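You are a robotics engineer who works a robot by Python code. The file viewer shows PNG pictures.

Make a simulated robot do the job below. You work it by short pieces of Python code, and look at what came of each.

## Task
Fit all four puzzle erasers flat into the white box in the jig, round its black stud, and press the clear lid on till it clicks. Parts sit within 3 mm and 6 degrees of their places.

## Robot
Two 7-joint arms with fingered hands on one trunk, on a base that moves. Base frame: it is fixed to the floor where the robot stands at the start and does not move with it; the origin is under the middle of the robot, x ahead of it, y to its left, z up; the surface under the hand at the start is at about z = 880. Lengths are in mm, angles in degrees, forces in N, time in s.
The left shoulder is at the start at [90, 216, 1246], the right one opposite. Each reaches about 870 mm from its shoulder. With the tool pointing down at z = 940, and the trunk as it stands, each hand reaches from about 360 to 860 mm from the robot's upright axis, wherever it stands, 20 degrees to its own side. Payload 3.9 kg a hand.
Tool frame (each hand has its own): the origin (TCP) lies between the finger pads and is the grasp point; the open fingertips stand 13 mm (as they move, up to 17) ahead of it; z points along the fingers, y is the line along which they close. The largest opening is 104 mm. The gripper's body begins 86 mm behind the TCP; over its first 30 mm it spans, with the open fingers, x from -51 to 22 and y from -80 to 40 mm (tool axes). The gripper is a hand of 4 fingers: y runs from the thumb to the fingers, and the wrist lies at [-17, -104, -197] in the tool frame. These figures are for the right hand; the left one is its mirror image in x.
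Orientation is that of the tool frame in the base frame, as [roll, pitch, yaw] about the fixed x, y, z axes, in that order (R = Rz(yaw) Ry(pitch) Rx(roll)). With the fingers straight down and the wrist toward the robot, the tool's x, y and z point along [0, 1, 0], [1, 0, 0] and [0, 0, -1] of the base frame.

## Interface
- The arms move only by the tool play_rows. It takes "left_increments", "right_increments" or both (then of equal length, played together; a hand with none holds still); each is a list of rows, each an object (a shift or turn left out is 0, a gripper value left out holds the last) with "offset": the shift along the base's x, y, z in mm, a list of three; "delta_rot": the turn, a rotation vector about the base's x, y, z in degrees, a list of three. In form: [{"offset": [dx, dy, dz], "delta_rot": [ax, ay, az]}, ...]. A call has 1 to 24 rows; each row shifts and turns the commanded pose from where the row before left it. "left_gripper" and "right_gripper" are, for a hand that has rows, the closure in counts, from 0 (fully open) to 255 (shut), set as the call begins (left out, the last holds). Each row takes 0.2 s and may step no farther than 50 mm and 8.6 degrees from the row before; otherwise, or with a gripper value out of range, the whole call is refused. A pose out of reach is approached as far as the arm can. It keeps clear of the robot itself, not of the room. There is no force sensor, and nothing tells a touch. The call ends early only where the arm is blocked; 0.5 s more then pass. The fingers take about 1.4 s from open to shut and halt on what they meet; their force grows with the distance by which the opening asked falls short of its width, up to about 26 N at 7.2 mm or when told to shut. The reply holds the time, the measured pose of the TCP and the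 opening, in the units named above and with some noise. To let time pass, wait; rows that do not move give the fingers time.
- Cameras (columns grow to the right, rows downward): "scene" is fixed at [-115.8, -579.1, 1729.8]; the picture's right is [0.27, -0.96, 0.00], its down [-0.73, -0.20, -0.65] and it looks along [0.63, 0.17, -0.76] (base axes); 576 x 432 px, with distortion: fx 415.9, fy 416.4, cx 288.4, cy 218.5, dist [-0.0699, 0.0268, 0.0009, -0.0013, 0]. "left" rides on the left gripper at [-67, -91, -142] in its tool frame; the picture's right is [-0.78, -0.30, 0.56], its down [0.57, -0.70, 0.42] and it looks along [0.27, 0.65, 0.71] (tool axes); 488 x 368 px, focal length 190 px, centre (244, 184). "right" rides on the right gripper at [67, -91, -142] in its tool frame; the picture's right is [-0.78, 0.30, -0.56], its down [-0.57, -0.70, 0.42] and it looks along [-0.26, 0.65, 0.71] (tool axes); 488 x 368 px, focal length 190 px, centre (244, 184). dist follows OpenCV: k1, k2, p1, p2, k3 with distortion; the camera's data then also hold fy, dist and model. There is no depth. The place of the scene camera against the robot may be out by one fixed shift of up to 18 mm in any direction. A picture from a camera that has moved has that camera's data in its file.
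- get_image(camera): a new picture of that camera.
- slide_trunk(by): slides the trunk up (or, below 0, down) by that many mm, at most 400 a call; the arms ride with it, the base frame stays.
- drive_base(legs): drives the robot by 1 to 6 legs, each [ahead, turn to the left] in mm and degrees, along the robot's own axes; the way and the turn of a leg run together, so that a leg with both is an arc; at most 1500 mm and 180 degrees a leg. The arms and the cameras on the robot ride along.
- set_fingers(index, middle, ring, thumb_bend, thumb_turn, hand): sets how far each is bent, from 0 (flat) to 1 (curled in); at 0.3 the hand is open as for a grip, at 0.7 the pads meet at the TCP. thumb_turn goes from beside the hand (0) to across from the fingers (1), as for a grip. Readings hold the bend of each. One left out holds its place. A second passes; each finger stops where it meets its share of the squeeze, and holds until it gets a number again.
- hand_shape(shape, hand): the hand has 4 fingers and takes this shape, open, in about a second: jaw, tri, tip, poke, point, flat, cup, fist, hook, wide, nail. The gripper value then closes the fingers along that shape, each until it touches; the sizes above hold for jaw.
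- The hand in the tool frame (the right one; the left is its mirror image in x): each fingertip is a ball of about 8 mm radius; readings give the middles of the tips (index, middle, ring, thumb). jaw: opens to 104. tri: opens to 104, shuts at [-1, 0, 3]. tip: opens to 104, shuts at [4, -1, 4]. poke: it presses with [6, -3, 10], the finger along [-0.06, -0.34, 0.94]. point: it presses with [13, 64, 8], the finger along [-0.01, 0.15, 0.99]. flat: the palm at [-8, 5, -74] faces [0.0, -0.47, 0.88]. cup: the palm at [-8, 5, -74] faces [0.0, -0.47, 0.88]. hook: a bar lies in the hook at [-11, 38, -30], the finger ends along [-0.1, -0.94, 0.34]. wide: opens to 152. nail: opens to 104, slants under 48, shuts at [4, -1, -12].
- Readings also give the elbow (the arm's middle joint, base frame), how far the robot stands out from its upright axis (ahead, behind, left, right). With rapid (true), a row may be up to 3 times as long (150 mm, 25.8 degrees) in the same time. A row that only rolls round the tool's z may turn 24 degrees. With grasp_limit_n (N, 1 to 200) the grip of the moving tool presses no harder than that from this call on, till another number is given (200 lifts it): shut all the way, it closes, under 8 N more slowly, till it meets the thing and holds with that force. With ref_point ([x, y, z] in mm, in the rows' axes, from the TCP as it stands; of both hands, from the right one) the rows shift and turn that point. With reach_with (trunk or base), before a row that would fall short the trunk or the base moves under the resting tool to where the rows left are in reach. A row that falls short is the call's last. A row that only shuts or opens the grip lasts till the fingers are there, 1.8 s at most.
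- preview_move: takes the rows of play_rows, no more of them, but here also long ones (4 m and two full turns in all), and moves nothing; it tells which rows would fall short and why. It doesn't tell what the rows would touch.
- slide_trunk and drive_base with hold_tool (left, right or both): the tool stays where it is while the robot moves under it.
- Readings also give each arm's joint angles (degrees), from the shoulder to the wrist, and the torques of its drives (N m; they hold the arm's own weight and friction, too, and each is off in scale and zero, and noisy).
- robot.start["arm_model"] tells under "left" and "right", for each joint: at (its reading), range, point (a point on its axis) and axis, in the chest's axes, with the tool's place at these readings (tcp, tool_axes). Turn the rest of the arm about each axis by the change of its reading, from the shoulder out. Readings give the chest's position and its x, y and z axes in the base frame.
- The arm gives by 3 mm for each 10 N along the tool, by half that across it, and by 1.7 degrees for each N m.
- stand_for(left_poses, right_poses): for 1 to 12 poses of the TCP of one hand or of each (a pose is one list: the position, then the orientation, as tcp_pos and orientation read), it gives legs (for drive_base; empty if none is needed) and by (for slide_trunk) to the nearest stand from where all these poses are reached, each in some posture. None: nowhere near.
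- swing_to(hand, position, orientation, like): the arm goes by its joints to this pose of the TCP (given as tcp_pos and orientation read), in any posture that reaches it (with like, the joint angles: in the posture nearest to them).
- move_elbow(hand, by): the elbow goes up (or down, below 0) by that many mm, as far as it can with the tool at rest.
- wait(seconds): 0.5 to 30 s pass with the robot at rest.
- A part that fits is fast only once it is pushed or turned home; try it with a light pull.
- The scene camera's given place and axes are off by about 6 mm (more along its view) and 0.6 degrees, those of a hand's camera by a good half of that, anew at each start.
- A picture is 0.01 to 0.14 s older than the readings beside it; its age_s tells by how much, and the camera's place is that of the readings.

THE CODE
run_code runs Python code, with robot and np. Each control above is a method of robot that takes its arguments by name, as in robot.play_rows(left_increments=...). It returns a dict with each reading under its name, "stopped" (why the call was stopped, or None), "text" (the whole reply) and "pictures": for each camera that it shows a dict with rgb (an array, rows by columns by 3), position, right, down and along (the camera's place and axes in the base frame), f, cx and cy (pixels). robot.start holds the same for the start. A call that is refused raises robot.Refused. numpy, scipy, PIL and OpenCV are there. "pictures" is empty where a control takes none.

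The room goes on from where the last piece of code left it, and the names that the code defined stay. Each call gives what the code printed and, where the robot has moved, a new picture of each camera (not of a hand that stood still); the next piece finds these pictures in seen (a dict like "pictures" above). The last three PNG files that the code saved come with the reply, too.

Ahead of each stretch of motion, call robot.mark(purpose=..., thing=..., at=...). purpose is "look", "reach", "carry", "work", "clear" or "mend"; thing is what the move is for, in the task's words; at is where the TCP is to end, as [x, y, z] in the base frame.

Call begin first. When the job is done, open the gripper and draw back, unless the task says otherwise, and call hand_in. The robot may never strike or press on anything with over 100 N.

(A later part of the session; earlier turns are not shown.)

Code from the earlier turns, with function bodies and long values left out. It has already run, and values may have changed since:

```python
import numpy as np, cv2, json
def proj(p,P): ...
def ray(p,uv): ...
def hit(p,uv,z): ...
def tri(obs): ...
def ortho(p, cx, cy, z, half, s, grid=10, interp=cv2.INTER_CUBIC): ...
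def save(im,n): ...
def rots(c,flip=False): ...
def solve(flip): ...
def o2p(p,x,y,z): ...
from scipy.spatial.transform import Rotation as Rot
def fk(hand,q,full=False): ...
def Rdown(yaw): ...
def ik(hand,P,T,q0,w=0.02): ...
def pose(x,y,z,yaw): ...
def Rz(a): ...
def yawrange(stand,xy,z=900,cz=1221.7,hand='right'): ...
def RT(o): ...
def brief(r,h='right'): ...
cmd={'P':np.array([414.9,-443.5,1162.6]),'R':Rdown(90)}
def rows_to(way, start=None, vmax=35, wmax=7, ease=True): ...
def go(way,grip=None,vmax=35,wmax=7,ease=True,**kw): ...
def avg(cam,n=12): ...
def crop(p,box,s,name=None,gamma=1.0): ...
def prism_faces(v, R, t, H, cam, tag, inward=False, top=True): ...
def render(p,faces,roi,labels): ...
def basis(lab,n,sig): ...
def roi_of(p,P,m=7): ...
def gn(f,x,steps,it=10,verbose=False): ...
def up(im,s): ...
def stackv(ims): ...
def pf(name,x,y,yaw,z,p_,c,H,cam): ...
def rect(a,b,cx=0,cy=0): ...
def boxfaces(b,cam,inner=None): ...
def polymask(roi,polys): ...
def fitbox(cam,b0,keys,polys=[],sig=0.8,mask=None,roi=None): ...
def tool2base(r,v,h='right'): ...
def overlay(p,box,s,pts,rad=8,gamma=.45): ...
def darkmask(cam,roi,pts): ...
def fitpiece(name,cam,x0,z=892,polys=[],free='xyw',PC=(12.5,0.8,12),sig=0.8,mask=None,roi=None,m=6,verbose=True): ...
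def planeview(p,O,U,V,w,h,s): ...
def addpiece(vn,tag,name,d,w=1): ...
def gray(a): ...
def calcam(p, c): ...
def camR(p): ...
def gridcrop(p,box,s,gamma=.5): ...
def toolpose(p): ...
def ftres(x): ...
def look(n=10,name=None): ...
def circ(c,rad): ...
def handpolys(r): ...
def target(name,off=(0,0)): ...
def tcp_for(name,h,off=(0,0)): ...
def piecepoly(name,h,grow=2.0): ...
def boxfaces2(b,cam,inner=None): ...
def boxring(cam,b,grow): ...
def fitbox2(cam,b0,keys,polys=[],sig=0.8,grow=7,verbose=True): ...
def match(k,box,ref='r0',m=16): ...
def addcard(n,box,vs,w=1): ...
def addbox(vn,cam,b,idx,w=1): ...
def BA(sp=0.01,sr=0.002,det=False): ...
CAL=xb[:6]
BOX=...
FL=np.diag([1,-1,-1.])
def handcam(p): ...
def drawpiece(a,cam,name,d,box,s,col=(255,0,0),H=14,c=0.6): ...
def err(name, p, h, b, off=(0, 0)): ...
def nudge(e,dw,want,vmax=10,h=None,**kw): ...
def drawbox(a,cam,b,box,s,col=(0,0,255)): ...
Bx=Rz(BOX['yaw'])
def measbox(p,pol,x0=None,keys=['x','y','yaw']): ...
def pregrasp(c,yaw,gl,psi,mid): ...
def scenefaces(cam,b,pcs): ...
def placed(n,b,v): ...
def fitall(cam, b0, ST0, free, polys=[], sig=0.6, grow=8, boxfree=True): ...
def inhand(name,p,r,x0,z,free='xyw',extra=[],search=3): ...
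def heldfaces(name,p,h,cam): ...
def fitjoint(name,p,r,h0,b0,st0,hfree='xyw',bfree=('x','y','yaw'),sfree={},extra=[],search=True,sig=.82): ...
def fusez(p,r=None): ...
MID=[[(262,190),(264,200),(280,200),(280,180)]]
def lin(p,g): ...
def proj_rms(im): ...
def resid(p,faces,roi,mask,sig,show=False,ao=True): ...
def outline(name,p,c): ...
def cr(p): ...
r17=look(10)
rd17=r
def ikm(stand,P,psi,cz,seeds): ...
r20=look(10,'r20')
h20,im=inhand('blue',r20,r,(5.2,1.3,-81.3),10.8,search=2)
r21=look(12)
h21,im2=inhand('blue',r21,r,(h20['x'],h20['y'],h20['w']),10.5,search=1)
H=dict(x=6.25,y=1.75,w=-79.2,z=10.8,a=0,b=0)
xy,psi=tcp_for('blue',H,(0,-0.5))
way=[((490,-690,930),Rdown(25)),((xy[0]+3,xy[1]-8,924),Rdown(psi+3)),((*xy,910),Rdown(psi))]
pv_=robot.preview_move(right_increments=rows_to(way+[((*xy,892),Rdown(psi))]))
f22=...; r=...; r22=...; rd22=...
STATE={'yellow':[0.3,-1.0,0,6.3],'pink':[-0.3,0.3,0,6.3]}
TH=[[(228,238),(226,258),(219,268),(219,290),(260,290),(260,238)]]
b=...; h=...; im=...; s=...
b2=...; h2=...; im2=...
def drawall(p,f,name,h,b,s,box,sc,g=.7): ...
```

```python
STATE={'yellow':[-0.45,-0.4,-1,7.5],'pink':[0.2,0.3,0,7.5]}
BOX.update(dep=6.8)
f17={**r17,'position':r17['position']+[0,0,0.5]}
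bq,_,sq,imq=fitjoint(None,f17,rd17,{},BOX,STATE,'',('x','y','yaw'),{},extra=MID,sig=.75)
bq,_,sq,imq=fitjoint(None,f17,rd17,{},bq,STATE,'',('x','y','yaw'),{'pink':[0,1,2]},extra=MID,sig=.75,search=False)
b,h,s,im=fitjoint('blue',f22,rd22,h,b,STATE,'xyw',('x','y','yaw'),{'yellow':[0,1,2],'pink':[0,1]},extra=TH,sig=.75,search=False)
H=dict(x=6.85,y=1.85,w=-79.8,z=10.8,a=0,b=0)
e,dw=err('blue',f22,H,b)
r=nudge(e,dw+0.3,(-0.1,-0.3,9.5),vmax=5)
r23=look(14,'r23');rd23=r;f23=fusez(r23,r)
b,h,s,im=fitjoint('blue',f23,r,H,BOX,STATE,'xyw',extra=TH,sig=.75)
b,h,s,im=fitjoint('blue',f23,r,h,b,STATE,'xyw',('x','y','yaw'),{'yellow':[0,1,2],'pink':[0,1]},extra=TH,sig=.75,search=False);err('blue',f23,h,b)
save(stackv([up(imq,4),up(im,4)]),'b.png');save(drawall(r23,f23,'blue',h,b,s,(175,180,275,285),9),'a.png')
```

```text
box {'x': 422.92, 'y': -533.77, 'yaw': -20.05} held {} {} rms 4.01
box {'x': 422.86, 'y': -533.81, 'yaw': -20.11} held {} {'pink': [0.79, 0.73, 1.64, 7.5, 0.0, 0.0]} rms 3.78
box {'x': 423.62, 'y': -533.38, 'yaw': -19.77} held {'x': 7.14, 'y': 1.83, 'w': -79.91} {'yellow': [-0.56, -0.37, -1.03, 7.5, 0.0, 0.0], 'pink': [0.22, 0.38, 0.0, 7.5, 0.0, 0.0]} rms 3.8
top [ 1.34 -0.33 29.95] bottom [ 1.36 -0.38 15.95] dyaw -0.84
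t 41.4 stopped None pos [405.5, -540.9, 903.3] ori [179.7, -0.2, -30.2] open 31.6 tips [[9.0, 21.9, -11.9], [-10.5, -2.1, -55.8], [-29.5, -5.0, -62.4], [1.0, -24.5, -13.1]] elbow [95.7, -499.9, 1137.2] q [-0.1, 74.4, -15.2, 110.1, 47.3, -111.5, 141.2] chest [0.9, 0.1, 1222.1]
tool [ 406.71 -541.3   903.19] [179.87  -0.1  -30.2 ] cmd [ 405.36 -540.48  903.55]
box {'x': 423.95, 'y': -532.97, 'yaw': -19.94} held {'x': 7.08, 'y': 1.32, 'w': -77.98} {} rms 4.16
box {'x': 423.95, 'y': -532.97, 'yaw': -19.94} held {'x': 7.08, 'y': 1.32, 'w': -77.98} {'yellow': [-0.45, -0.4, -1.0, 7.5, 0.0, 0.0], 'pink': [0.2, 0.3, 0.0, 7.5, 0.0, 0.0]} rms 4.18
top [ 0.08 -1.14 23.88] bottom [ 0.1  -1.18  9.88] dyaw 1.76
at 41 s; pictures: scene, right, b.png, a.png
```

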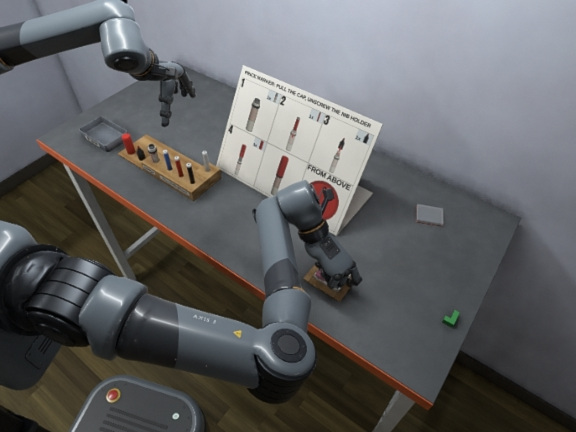

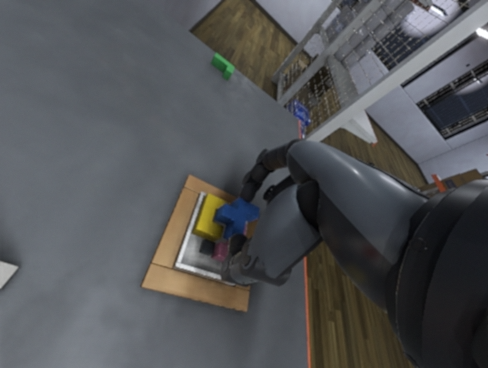

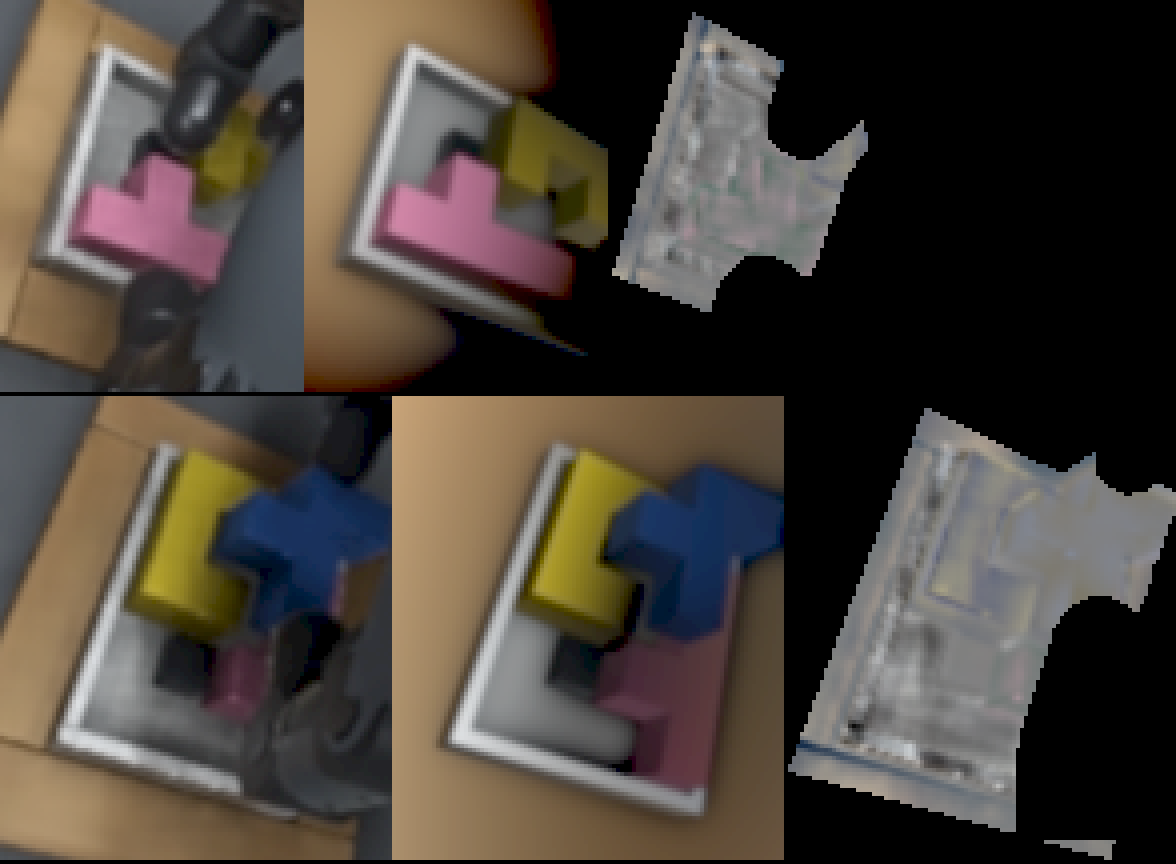

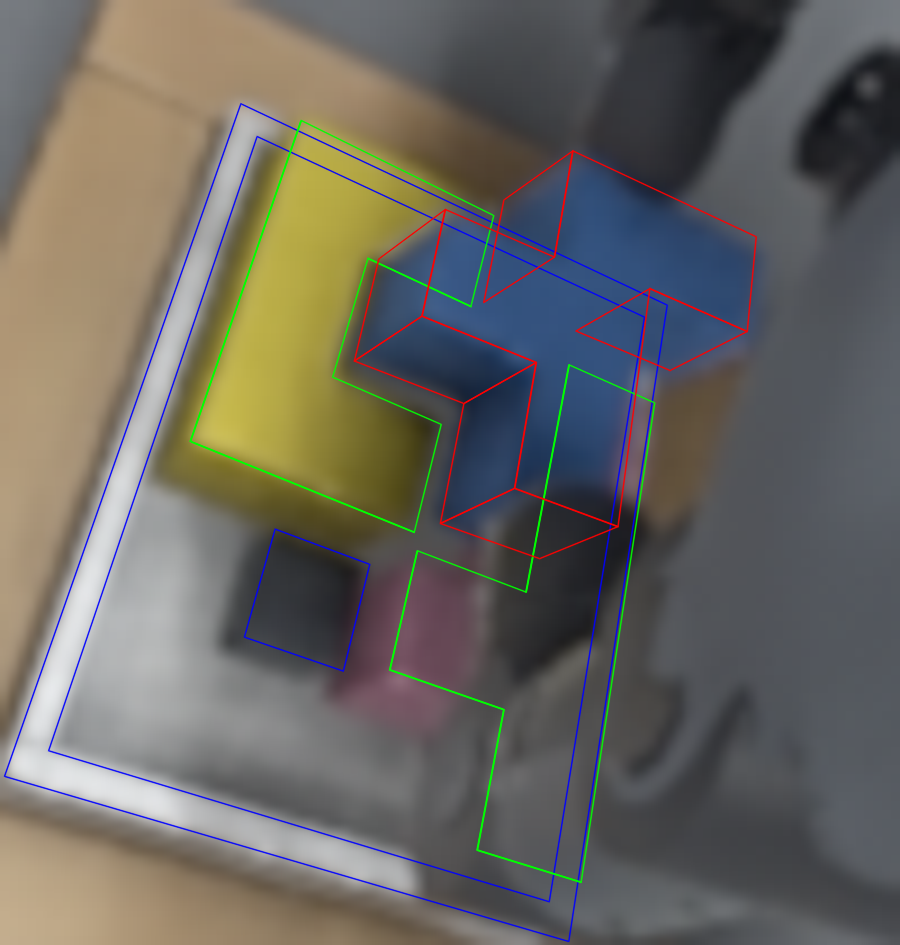

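```python
def gn(f,x,steps,it=10,verbose=False):
    x=np.array(x,float);steps=np.array(steps,float);r=f(x);lam=1e-3;n=len(x);E=np.eye(n)
    for k in range(it):
        J=np.stack([(f(x+E[i]*steps[i])-f(x-E[i]*steps[i]))/2 for i in range(n)],1)
        Hs=J.T@J;g=J.T@r;ok=False
        for _ in range(5):
            d=-np.linalg.solve(Hs+lam*np.diag(np.diag(Hs))+1e-9*E,g);r2=f(x+d*steps)
            if r2@r2<r@r: x=x+d*steps;r=r2;lam/=5;ok=True;break
            lam*=8
        if not ok or np.abs(d).max()<0.05:break
    for rep in range(3):   # finish by coordinate-wise parabolas
        mv=0
        for i in range(n):
            c=[np.sum(f(x+E[i]*steps[i]*t)**2) for t in(-1.5,-.75,0,.75,1.5)];pp=np.polyfit([-1.5,-.75,0,.75,1.5],c,2)
            t=np.clip(-pp[1]/2/pp[0],-1.5,1.5) if pp[0]>0 else [-1.5,-.75,0,.75,1.5][int(np.argmin(c))]
            x=x+E[i]*steps[i]*t;mv=max(mv,abs(t))
        if mv<.2:break
    r=f(x);return x,np.sqrt(np.mean(r**2))
b23,h23,s23,im=fitjoint('blue',f23,rd23,H,b,STATE,'xyw',('x','y','yaw'),{'yellow':[0,1,2],'pink':[0,1,2]},extra=TH,sig=.75,search=False);err('blue',f23,h23,b23)
b22,h22,s22,_=fitjoint('blue',f22,rd22,H,{**BOX,'x':423.6,'y':-533.4},STATE,'xyw',('x','y','yaw'),{'yellow':[0,1,2],'pink':[0,1,2]},extra=TH,sig=.75,search=False)
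_,_,s17,_=fitjoint(None,f17,rd17,{},bq,sq,'',('x','y','yaw'),{'pink':[0,1,2]},extra=MID,sig=.75,search=False)
save(np.hstack([gridcrop(p,(205,190,265,260),10,.6) for p in (r22,r23)]),'a.png')
sc5=avg('scene',16);crop(sc5,(300,245,365,305),14,'b.png',.6)
```

```text
box {'x': 423.96, 'y': -533.07, 'yaw': -19.83} held {'x': 7.01, 'y': 1.16, 'w': -77.38} {'yellow': [-0.69, -0.52, -0.93, 7.5, 0.0, 0.0], 'pink': [-1.52, 0.41, 4.24, 7.5, 0.0, 0.0]} rms 4.15
top [-0.09 -1.18 23.88] bottom [-0.07 -1.22  9.88] dyaw 2.25
box {'x': 423.59, 'y': -533.45, 'yaw': -19.72} held {'x': 7.28, 'y': 1.42, 'w': -78.55} {'yellow': [-0.68, -0.29, -1.36, 7.5, 0.0, 0.0], 'pink': [0.9, -0.1, 5.52, 7.5, 0.0, 0.0]} rms 3.81
box {'x': 422.86, 'y': -533.8, 'yaw': -20.12} held {} {'pink': [0.76, 0.7, 1.65, 7.5, 0.0, 0.0]} rms 3.79
at 41 s; pictures: a.png, b.png
```

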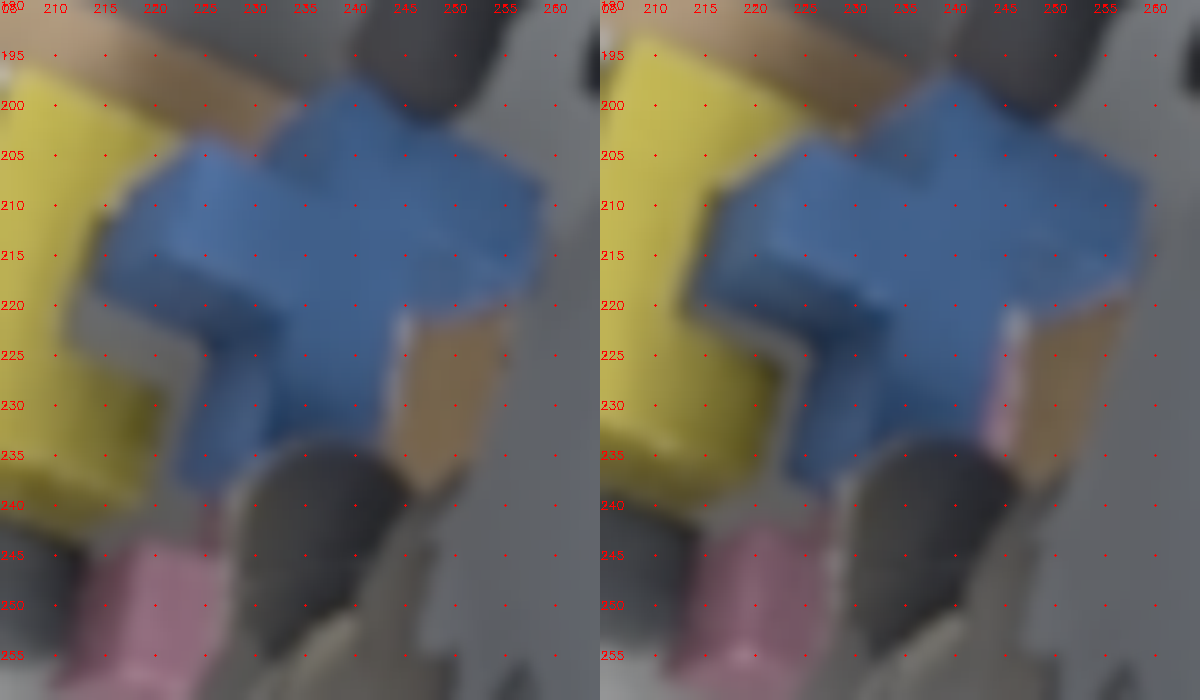

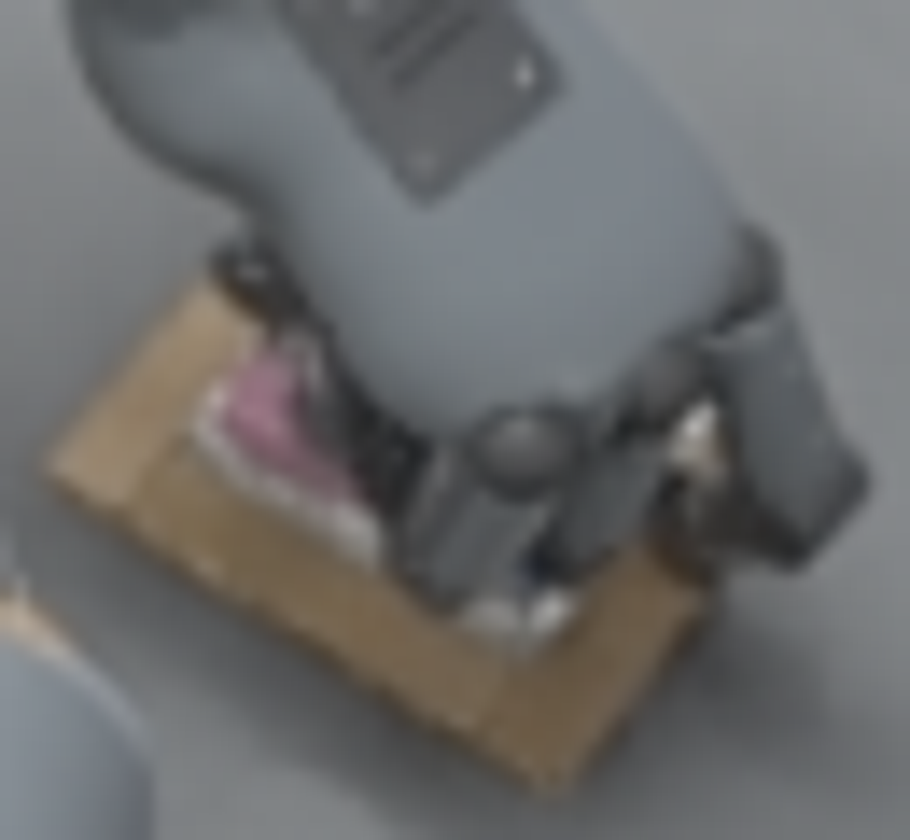

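```python
H=dict(x=6.95,y=1.5,w=-78.8,z=10.8,a=0,b=0)
STATE={'yellow':[-0.6,-0.4,-1.1,7.5],'pink':[0.7,0.6,1.6,7.5]}
e,dw=err('blue',f23,H,b23)
def botvec(R,h): return R@FL@np.array([h['x'],h['y'],h['z']-14])
B0=cmd['P']+botvec(cmd['R'],H)-Bx@e     # commanded place of the piece's bottom middle when e = 0
R0=cmd['R'].copy()
def pose_at(e,tilt=0,dyaw=0,tiltx=0):
    R=Rot.from_rotvec(np.radians(tilt)*Bx[:,1]+np.radians(tiltx)*Bx[:,0]).as_matrix()@Rz(dyaw)@R0
    return (B0+Bx@np.array(e,float)-botvec(R,H),R)
way=[pose_at((-0.7,-0.4,10.2),4),pose_at((-0.7,-0.4,9.8),9),pose_at((-0.7,-0.4,7.5),9)]
print(robot.preview_move(right_increments=rows_to(way+[pose_at((1.8,-0.4,7.3),9),pose_at((1.2,-0.4,4),0),pose_at((1.2,-0.4,1),0)],vmax=2,wmax=3,ease=False))['text'])
P,T=toolpose(r23);Pc=P-np.array(rd23['chest position']);q=np.array(rd23['right_joint angles']);p0,t0=fk('right',q)
print(ik('right',p0,Rot.from_rotvec(np.radians(9)*Bx[:,1]).as_matrix()@t0,q))
```

```text
top [-0.09 -0.84 23.88] bottom [-0.07 -0.87  9.88] dyaw 0.83
every row is in reach
right fingertips at the last pose, as now bent (base frame): [[403.0, -564.0, 907.0], [398.0, -533.0, 951.0], [383.0, -521.0, 958.0], [420.0, -519.0, 908.0]]
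(array([  12.38886468,   80.26464158,  -28.98886114,  104.60114152,   59.1493278 , -112.        ,  139.21086831]), np.float64(0.012981715986496943))
at 41 s; pictures: scene
```

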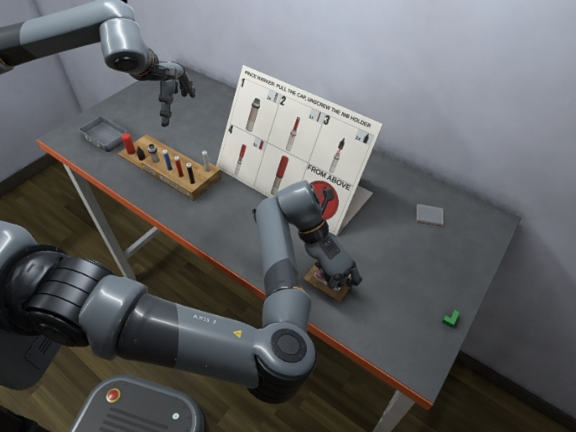

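```python
robot.mark(purpose='work',thing='blue eraser',at=[float(v) for v in pose_at((1.2,-0.4,1))[0]])
r=go([pose_at((-0.7,-0.4,11.0),3),pose_at((-0.7,-0.4,11.3),9)],vmax=3,wmax=3,ease=False)
r24=look(14,'r24');rd24=r;f24=fusez(r24,r)
b24,h24,s24,im=fitjoint('blue',f24,r,H,BOX,STATE,'',extra=TH,sig=.75)
b24,h24,s24,im=fitjoint('blue',f24,r,H,b24,STATE,'xyw',('x','y','yaw'),{'yellow':[0,1,2]},extra=TH,sig=.75,search=False);err('blue',f24,h24,b24);e,dw=err('blue',f24,H,b24)
save(up(im,4),'b.png');save(drawall(r24,f24,'blue',H,b24,s24,(175,180,275,285),9),'a.png')
```

```text
t 42.4 stopped None pos [405.0, -541.1, 906.3] ori [178.3, 8.8, -30.3] open 31.6 tips [[9.0, 21.9, -11.9], [-10.5, -2.1, -55.8], [-29.5, -5.0, -62.4], [1.0, -24.5, -13.1]] elbow [127.2, -496.4, 1143.8] q [9.4, 75.8, -23.0, 104.0, 54.6, -115.5, 136.7] chest [0.1, -0.8, 1221.4]
tool [ 406.38 -540.53  905.74] [178.39   8.89 -30.47] cmd [ 405.48 -540.03  906.04]
box {'x': 421.85, 'y': -532.37, 'yaw': -19.75} held {} {} rms 2.62
box {'x': 421.87, 'y': -532.4, 'yaw': -19.72} held {'x': 7.58, 'y': 2.3, 'w': -78.87} {'yellow': [-0.69, -1.21, -2.51, 7.5, 0.0, 0.0]} rms 2.61
top [ 3.88  0.48 25.17] bottom [ 1.68  0.5  11.35] dyaw 0.5
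top [ 3.12 -0.19 25.29] bottom [ 0.92 -0.18 11.46] dyaw 0.57
at 42 s; pictures: scene, right, b.png, a.png
```

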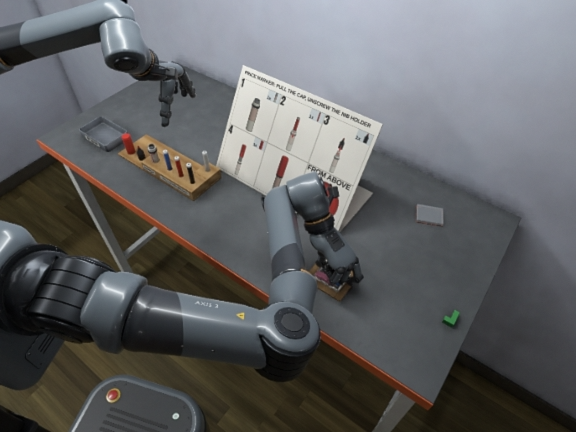

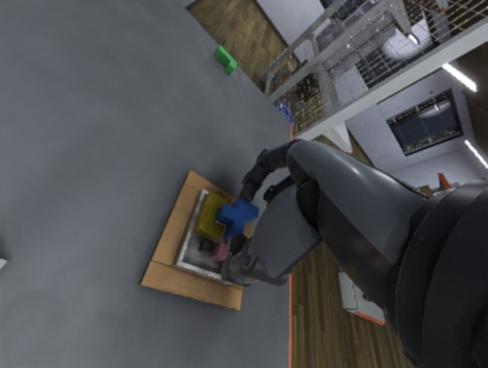

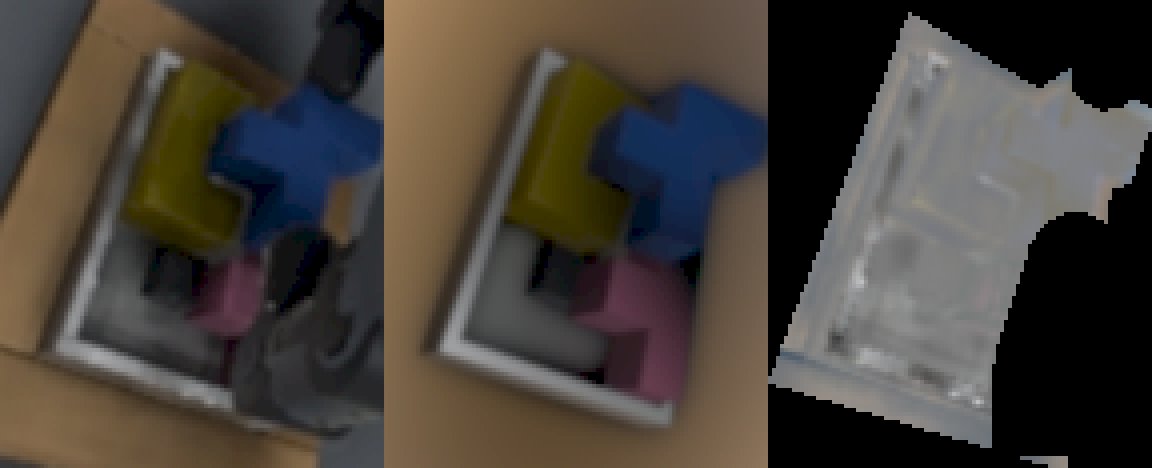

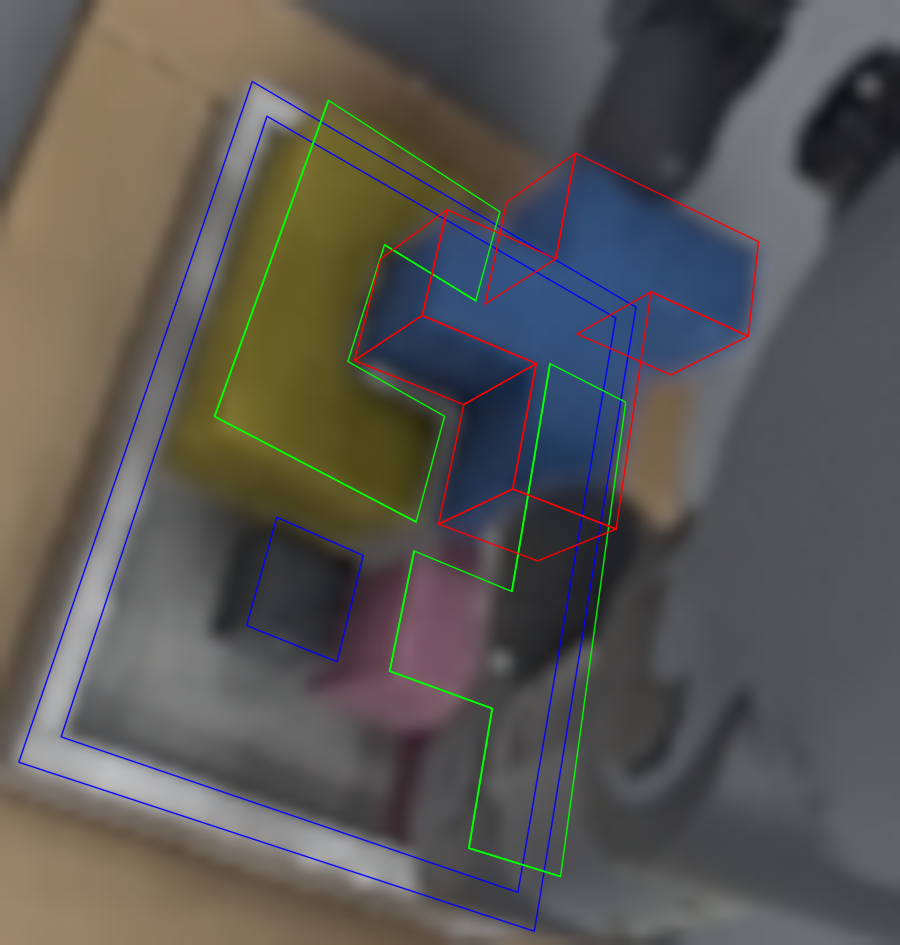

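```python
B0=cmd['P']+botvec(cmd['R'],H)-Bx@e
r=go([pose_at((-0.9,-0.4,11.0),9),pose_at((-0.9,-0.4,7.6),9)],vmax=1.8,ease=False)
r25=look(14,'r25');rd25=r;f25=fusez(r25,r)
b25,h25,s25,im=fitjoint('blue',f25,r,H,BOX,STATE,'',extra=TH,sig=.75);e,dw=err('blue',f25,H,b25)
save(drawall(r25,f25,'blue',H,b25,STATE,(175,180,275,285),9,.6),'a.png')
save(np.hstack([crop(p,(190,185,265,265),8,None,.55) for p in (r24,r25)]),'b.png')
```

```text
t 43.2 stopped None pos [404.3, -539.7, 903.8] ori [178.3, 8.6, -30.4] open 31.7 tips [[9.0, 21.9, -11.9], [-10.5, -2.1, -55.8], [-29.5, -5.0, -62.4], [1.0, -24.5, -13.1]] elbow [127.4, -504.5, 1164.4] q [11.4, 79.8, -27.5, 105.0, 58.7, -112.5, 139.1] chest [1.2, 0.1, 1219.8]
tool [ 405.95 -540.65  902.8 ] [178.37   8.59 -30.31] cmd [ 403.69 -539.61  902.17]
box {'x': 422.87, 'y': -533.01, 'yaw': -19.75} held {} {} rms 2.3
top [ 1.57 -0.19 22.25] bottom [-0.55 -0.19  8.41] dyaw 0.76
at 43 s; pictures: scene, a.png, b.png
```

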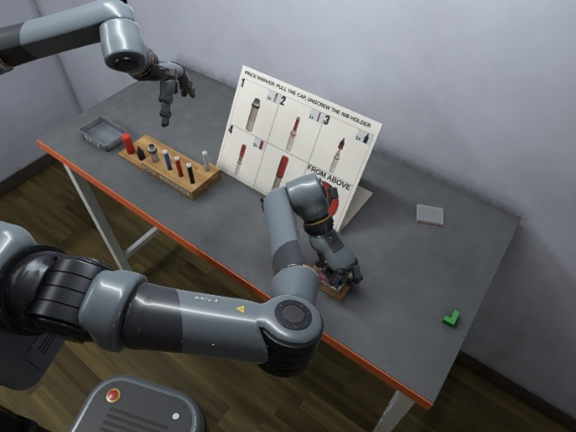

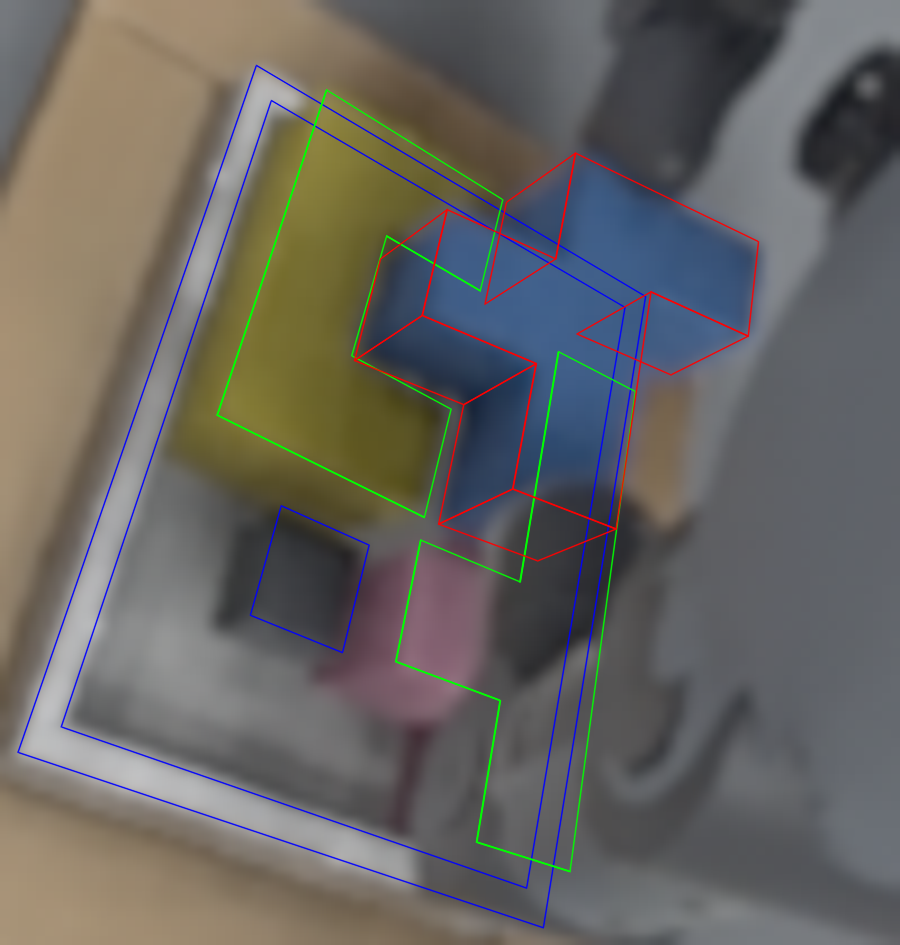

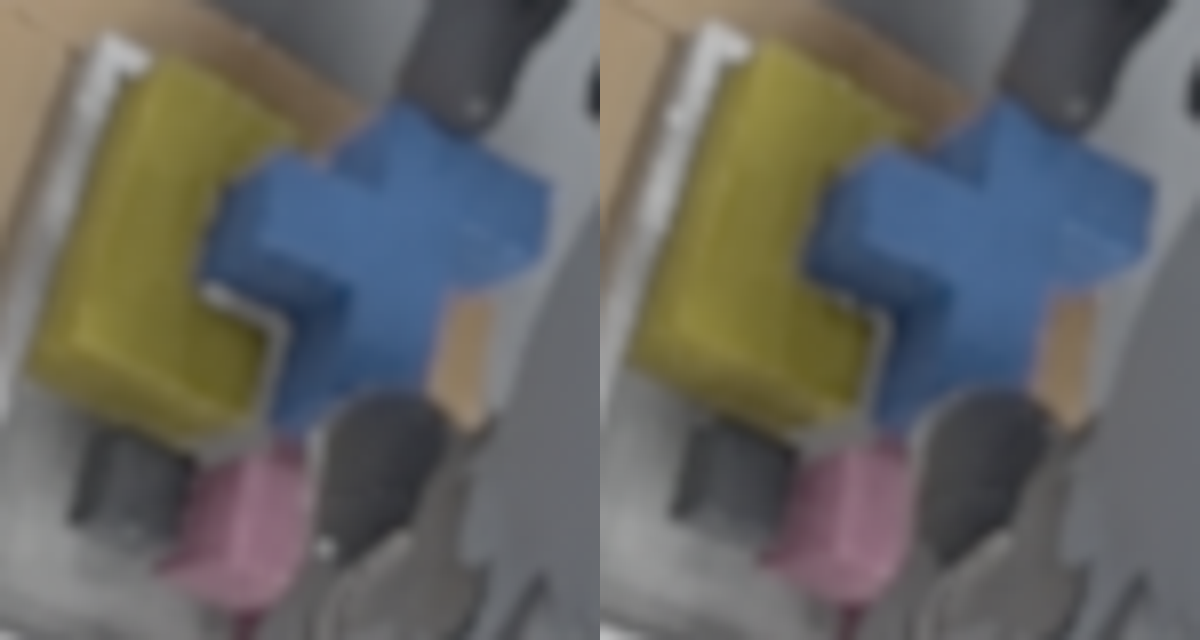

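```python
B0=cmd['P']+botvec(cmd['R'],H)-Bx@(e+[0,0,-0.3])
r=go([pose_at((-0.2,-0.3,7.4),9),pose_at((1.7,-0.3,7.3),9)],vmax=1.2,ease=False)
r26=look(14,'r26');rd26=r;f26=fusez(r26,r)
b26,h26,s26,im=fitjoint('blue',f26,r,H,BOX,{**STATE,'yellow':[0.5,-0.4,-0.3,7.5]},'',extra=TH,sig=.75)
b26,h26,s26,im=fitjoint('blue',f26,r,H,b26,{**STATE,'yellow':[0.5,-0.4,-0.3,7.5]},'',('x','y','yaw'),{'yellow':[0,1,2]},extra=TH,sig=.75,search=False);e,dw=err('blue',f26,H,b26)
_=fitjoint('blue',f25,rd25,H,b25,STATE,'',('x','y','yaw'),{'yellow':[0,1,2]},extra=TH,sig=.75,search=False)
save(drawall(r26,f26,'blue',H,b26,s26,(175,180,275,285),9,.6),'a.png')
save(np.hstack([crop(p,(190,185,265,265),8,None,.55) for p in (r25,r26)]),'b.png')
```

```text
t 44.4 stopped None pos [405.4, -540.5, 902.0] ori [178.3, 8.7, -30.4] open 31.7 tips [[9.0, 21.9, -11.9], [-10.5, -2.1, -55.8], [-29.5, -5.0, -62.4], [1.0, -24.5, -13.1]] elbow [134.5, -504.3, 1179.5] q [15.3, 83.1, -33.5, 104.9, 62.2, -109.5, 140.6] chest [0.9, -0.2, 1219.7]
tool [ 405.92 -541.97  902.74] [178.45   8.76 -30.27] cmd [ 405.77 -540.48  901.36]
box {'x': 421.4, 'y': -533.63, 'yaw': -19.71} held {} {} rms 2.35
box {'x': 421.42, 'y': -533.67, 'yaw': -19.66} held {} {'yellow': [0.86, -0.75, -5.03, 7.5, 0.0, 0.0]} rms 2.31
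top [ 3.14 -0.34 21.42] bottom [ 0.98 -0.32  7.59] dyaw 0.69
box {'x': 422.87, 'y': -533.0, 'yaw': -19.75} held {} {'yellow': [-0.59, -0.38, -0.49, 7.5, 0.0, 0.0]} rms 2.28
at 44 s; pictures: scene, a.png, b.png
```

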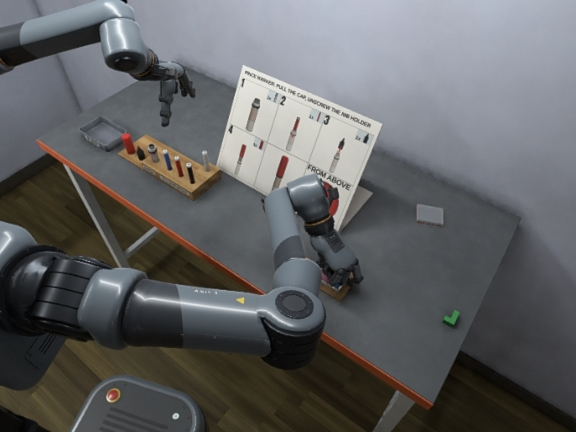

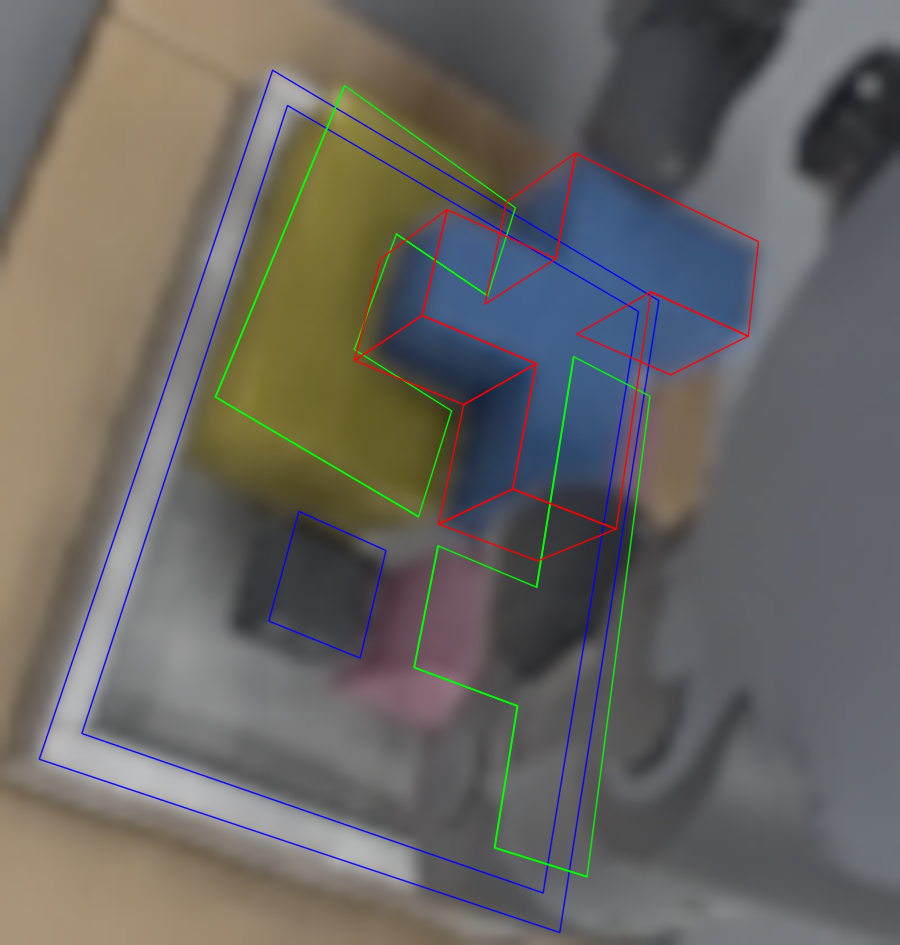

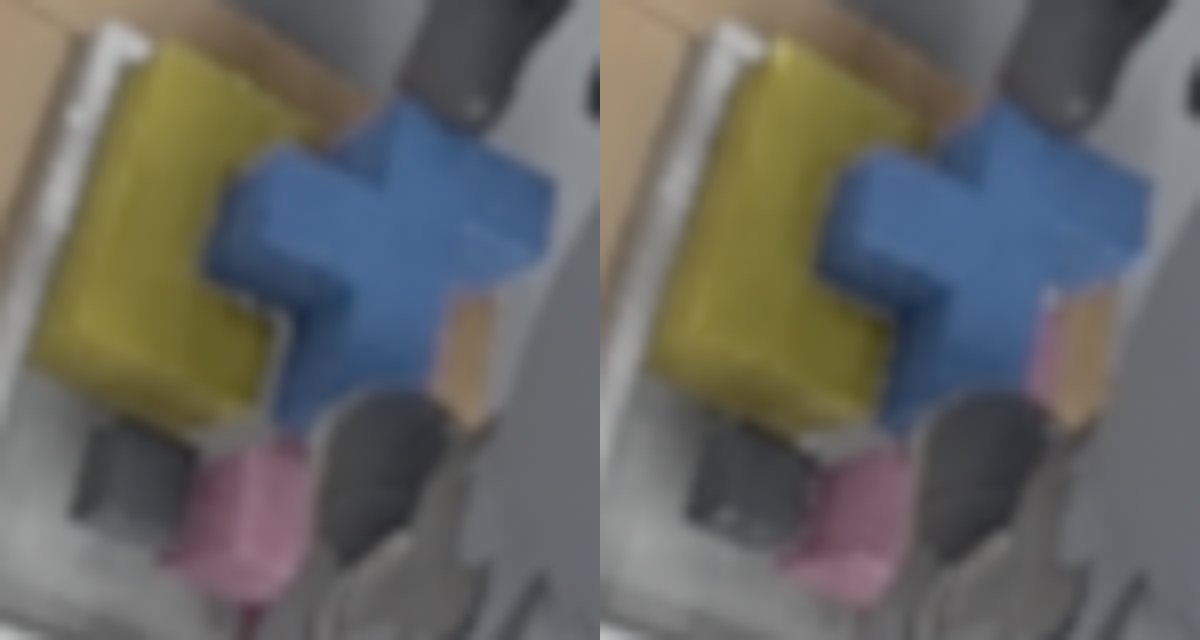

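```python
def boxview(f,b,z,half=(36,42),s=7,g=.6,cal=None):
    cam=calcam(f,CAL if cal is None else cal);n,m=int(2*half[0]*s),int(2*half[1]*s);rr,cc=np.mgrid[0:n,0:m]
    L=np.stack([half[0]-(rr+.5)/s,half[1]-(cc+.5)/s,np.full(rr.shape,float(z))],-1)
    uv=proj(cam,L@Rz(b['yaw']).T+[b['x'],b['y'],b['z']]).astype(np.float32)
    im=cv2.remap(np.asarray(f['rgb'],np.float32),uv[...,0],uv[...,1],cv2.INTER_CUBIC)
    im=np.clip(im,0,255);im=np.clip(255*(im/np.percentile(im,99.5))**g,0,255).astype(np.uint8)
    for i in range(5):
        for j in range(6): cv2.drawMarker(im,(int((half[1]-(31.25-12.5*j))*s),int((half[0]-(25-12.5*i))*s)),(255,0,0),cv2.MARKER_CROSS,9,1)
    return im
save(np.vstack([np.hstack([boxview(f23,b23,7.5),boxview(f24,b24,7.5)]),np.hstack([boxview(f25,b25,7.5),boxview(f26,b26,7.5)])]),'a.png')
_,hh,_,_=fitjoint('blue',f25,rd25,H,b25,STATE,'xywab',('x','y','yaw'),{},extra=TH,sig=.75,search=False)
_,hh,ss,im=fitjoint('blue',f26,rd26,H,b26,STATE,'xywab',('x','y','yaw'),{'yellow':[0,1]},extra=TH,sig=.75,search=False)
save(up(im,4),'b.png')
```

```text
box {'x': 422.91, 'y': -533.03, 'yaw': -19.64} held {'x': 7.07, 'y': 1.62, 'w': -77.95, 'a': 3.52, 'b': 2.17} {} rms 2.27
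box {'x': 421.43, 'y': -533.67, 'yaw': -19.63} held {'x': 6.76, 'y': 1.47, 'w': -78.09, 'a': 0.73, 'b': 1.37} {'yellow': [0.2, -0.44, -1.1, 7.5, 0.0, 0.0]} rms 2.32
at 44 s; pictures: a.png, b.png
```

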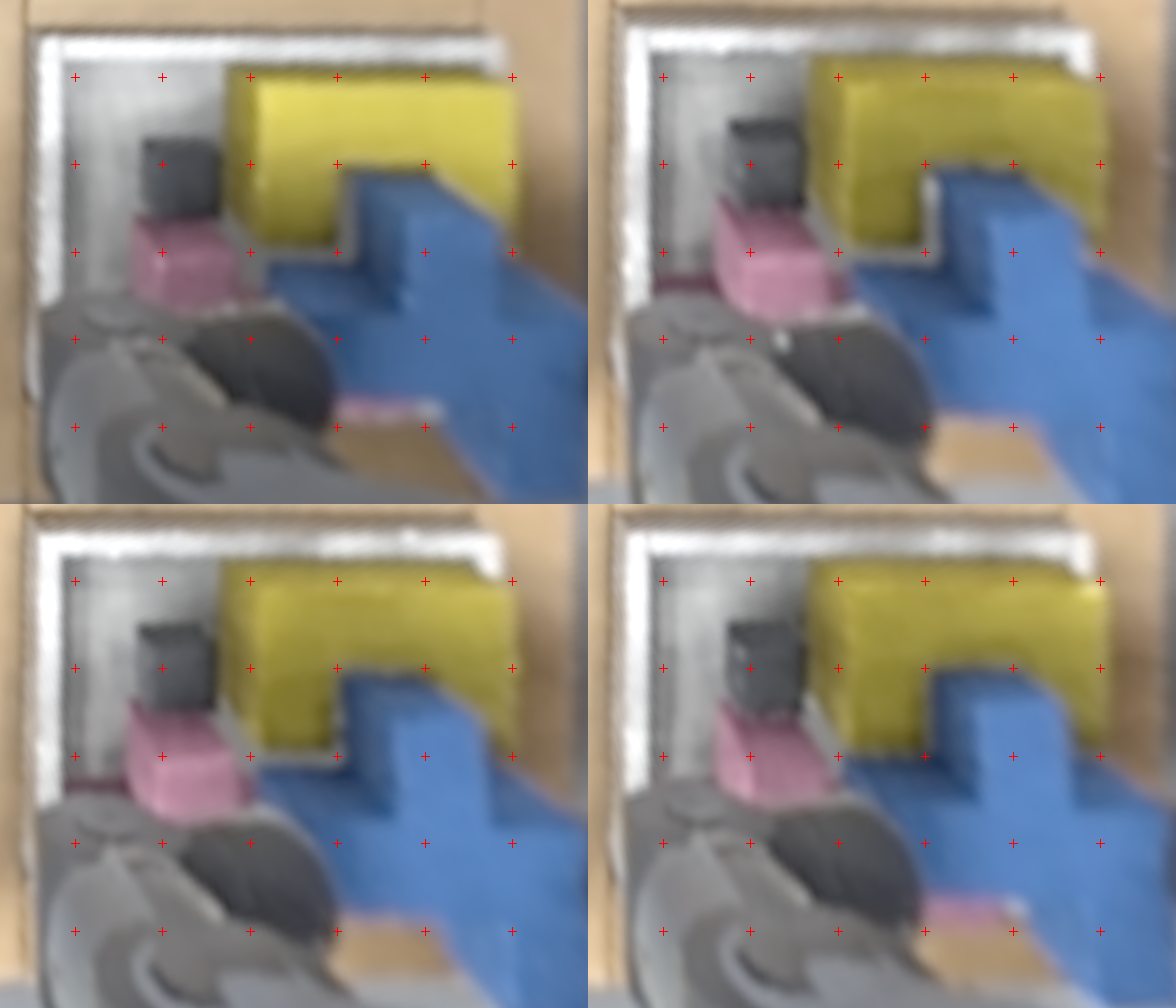

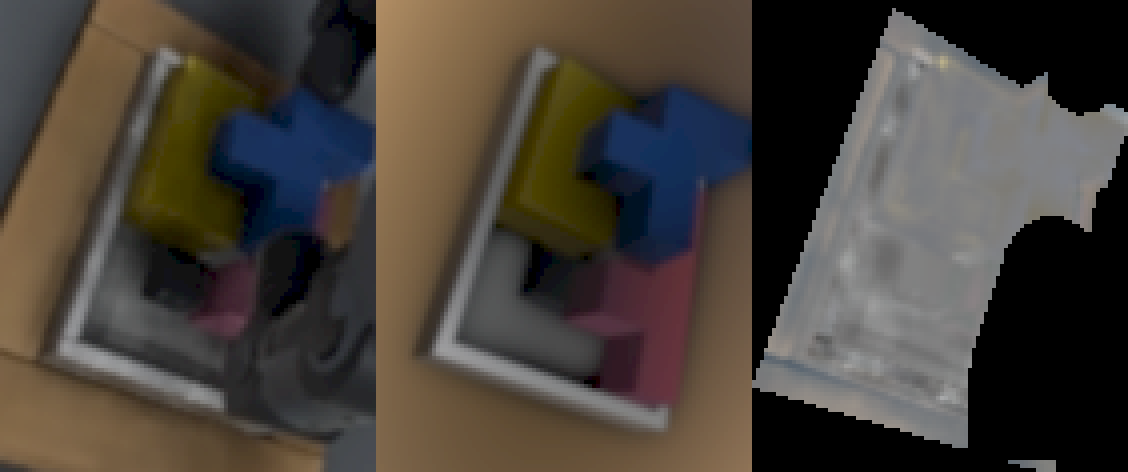

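```python
H=dict(x=6.7,y=1.45,w=-78.8,z=10.8,a=-2.8,b=0)
def botvec(R,h):
    Rm=Rot.from_euler('xyz',[h.get('a',0),h.get('b',0),h['w']],degrees=True).as_matrix()
    return R@FL@(np.array([h['x'],h['y'],h['z']])-14*Rm[:,2])
e,dw=err('blue',f26,H,b26)
B0=cmd['P']+botvec(cmd['R'],H)-Bx@e;xb_=e[0]
r=go([pose_at((xb_,-0.3,6.6),6),pose_at((xb_+0.1,-0.3,5.4),3),pose_at((xb_+0.1,-0.3,4.2),0),pose_at((xb_,-0.2,3.0),-1.5)],vmax=2,wmax=2,ease=False)
r27=look(14,'r27');rd27=r;f27=fusez(r27,r)
S2={**STATE,'yellow':[0.1,-0.4,-0.7,7.5]}
b27,h27,s27,im=fitjoint('blue',f27,r,H,BOX,S2,'',extra=TH,sig=.75);e,dw=err('blue',f27,H,b27)
save(drawall(r27,f27,'blue',H,b27,S2,(175,180,275,285),9,.6),'a.png')
save(np.hstack([crop(p,(190,185,265,265),8,None,.55) for p in (r23,r27)]),'b.png')
```

```text
top [ 2.89 -0.34 21.46] bottom [ 0.05 -0.33  7.75] dyaw 0.69
t 46.0 stopped None pos [404.7, -539.3, 895.3] ori [-179.7, -1.3, -30.1] open 31.7 tips [[9.0, 21.9, -11.9], [-10.5, -2.1, -55.8], [-29.5, -5.0, -62.4], [1.0, -24.5, -13.1]] elbow [113.1, -512.0, 1201.1] q [6.7, 88.1, -29.9, 112.6, 58.8, -100.2, 149.7] chest [0.9, -0.1, 1219.7]
tool [ 405.16 -540.99  894.64] [-179.62   -1.2   -30.15] cmd [ 405.2  -540.14  895.52]
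box {'x': 422.04, 'y': -533.29, 'yaw': -19.99} held {} {} rms 4.7
top [-0.37 -0.29 15.79] bottom [-0.75 -0.26  1.8 ] dyaw 1.04
at 46 s; pictures: scene, right, a.png, b.png
```

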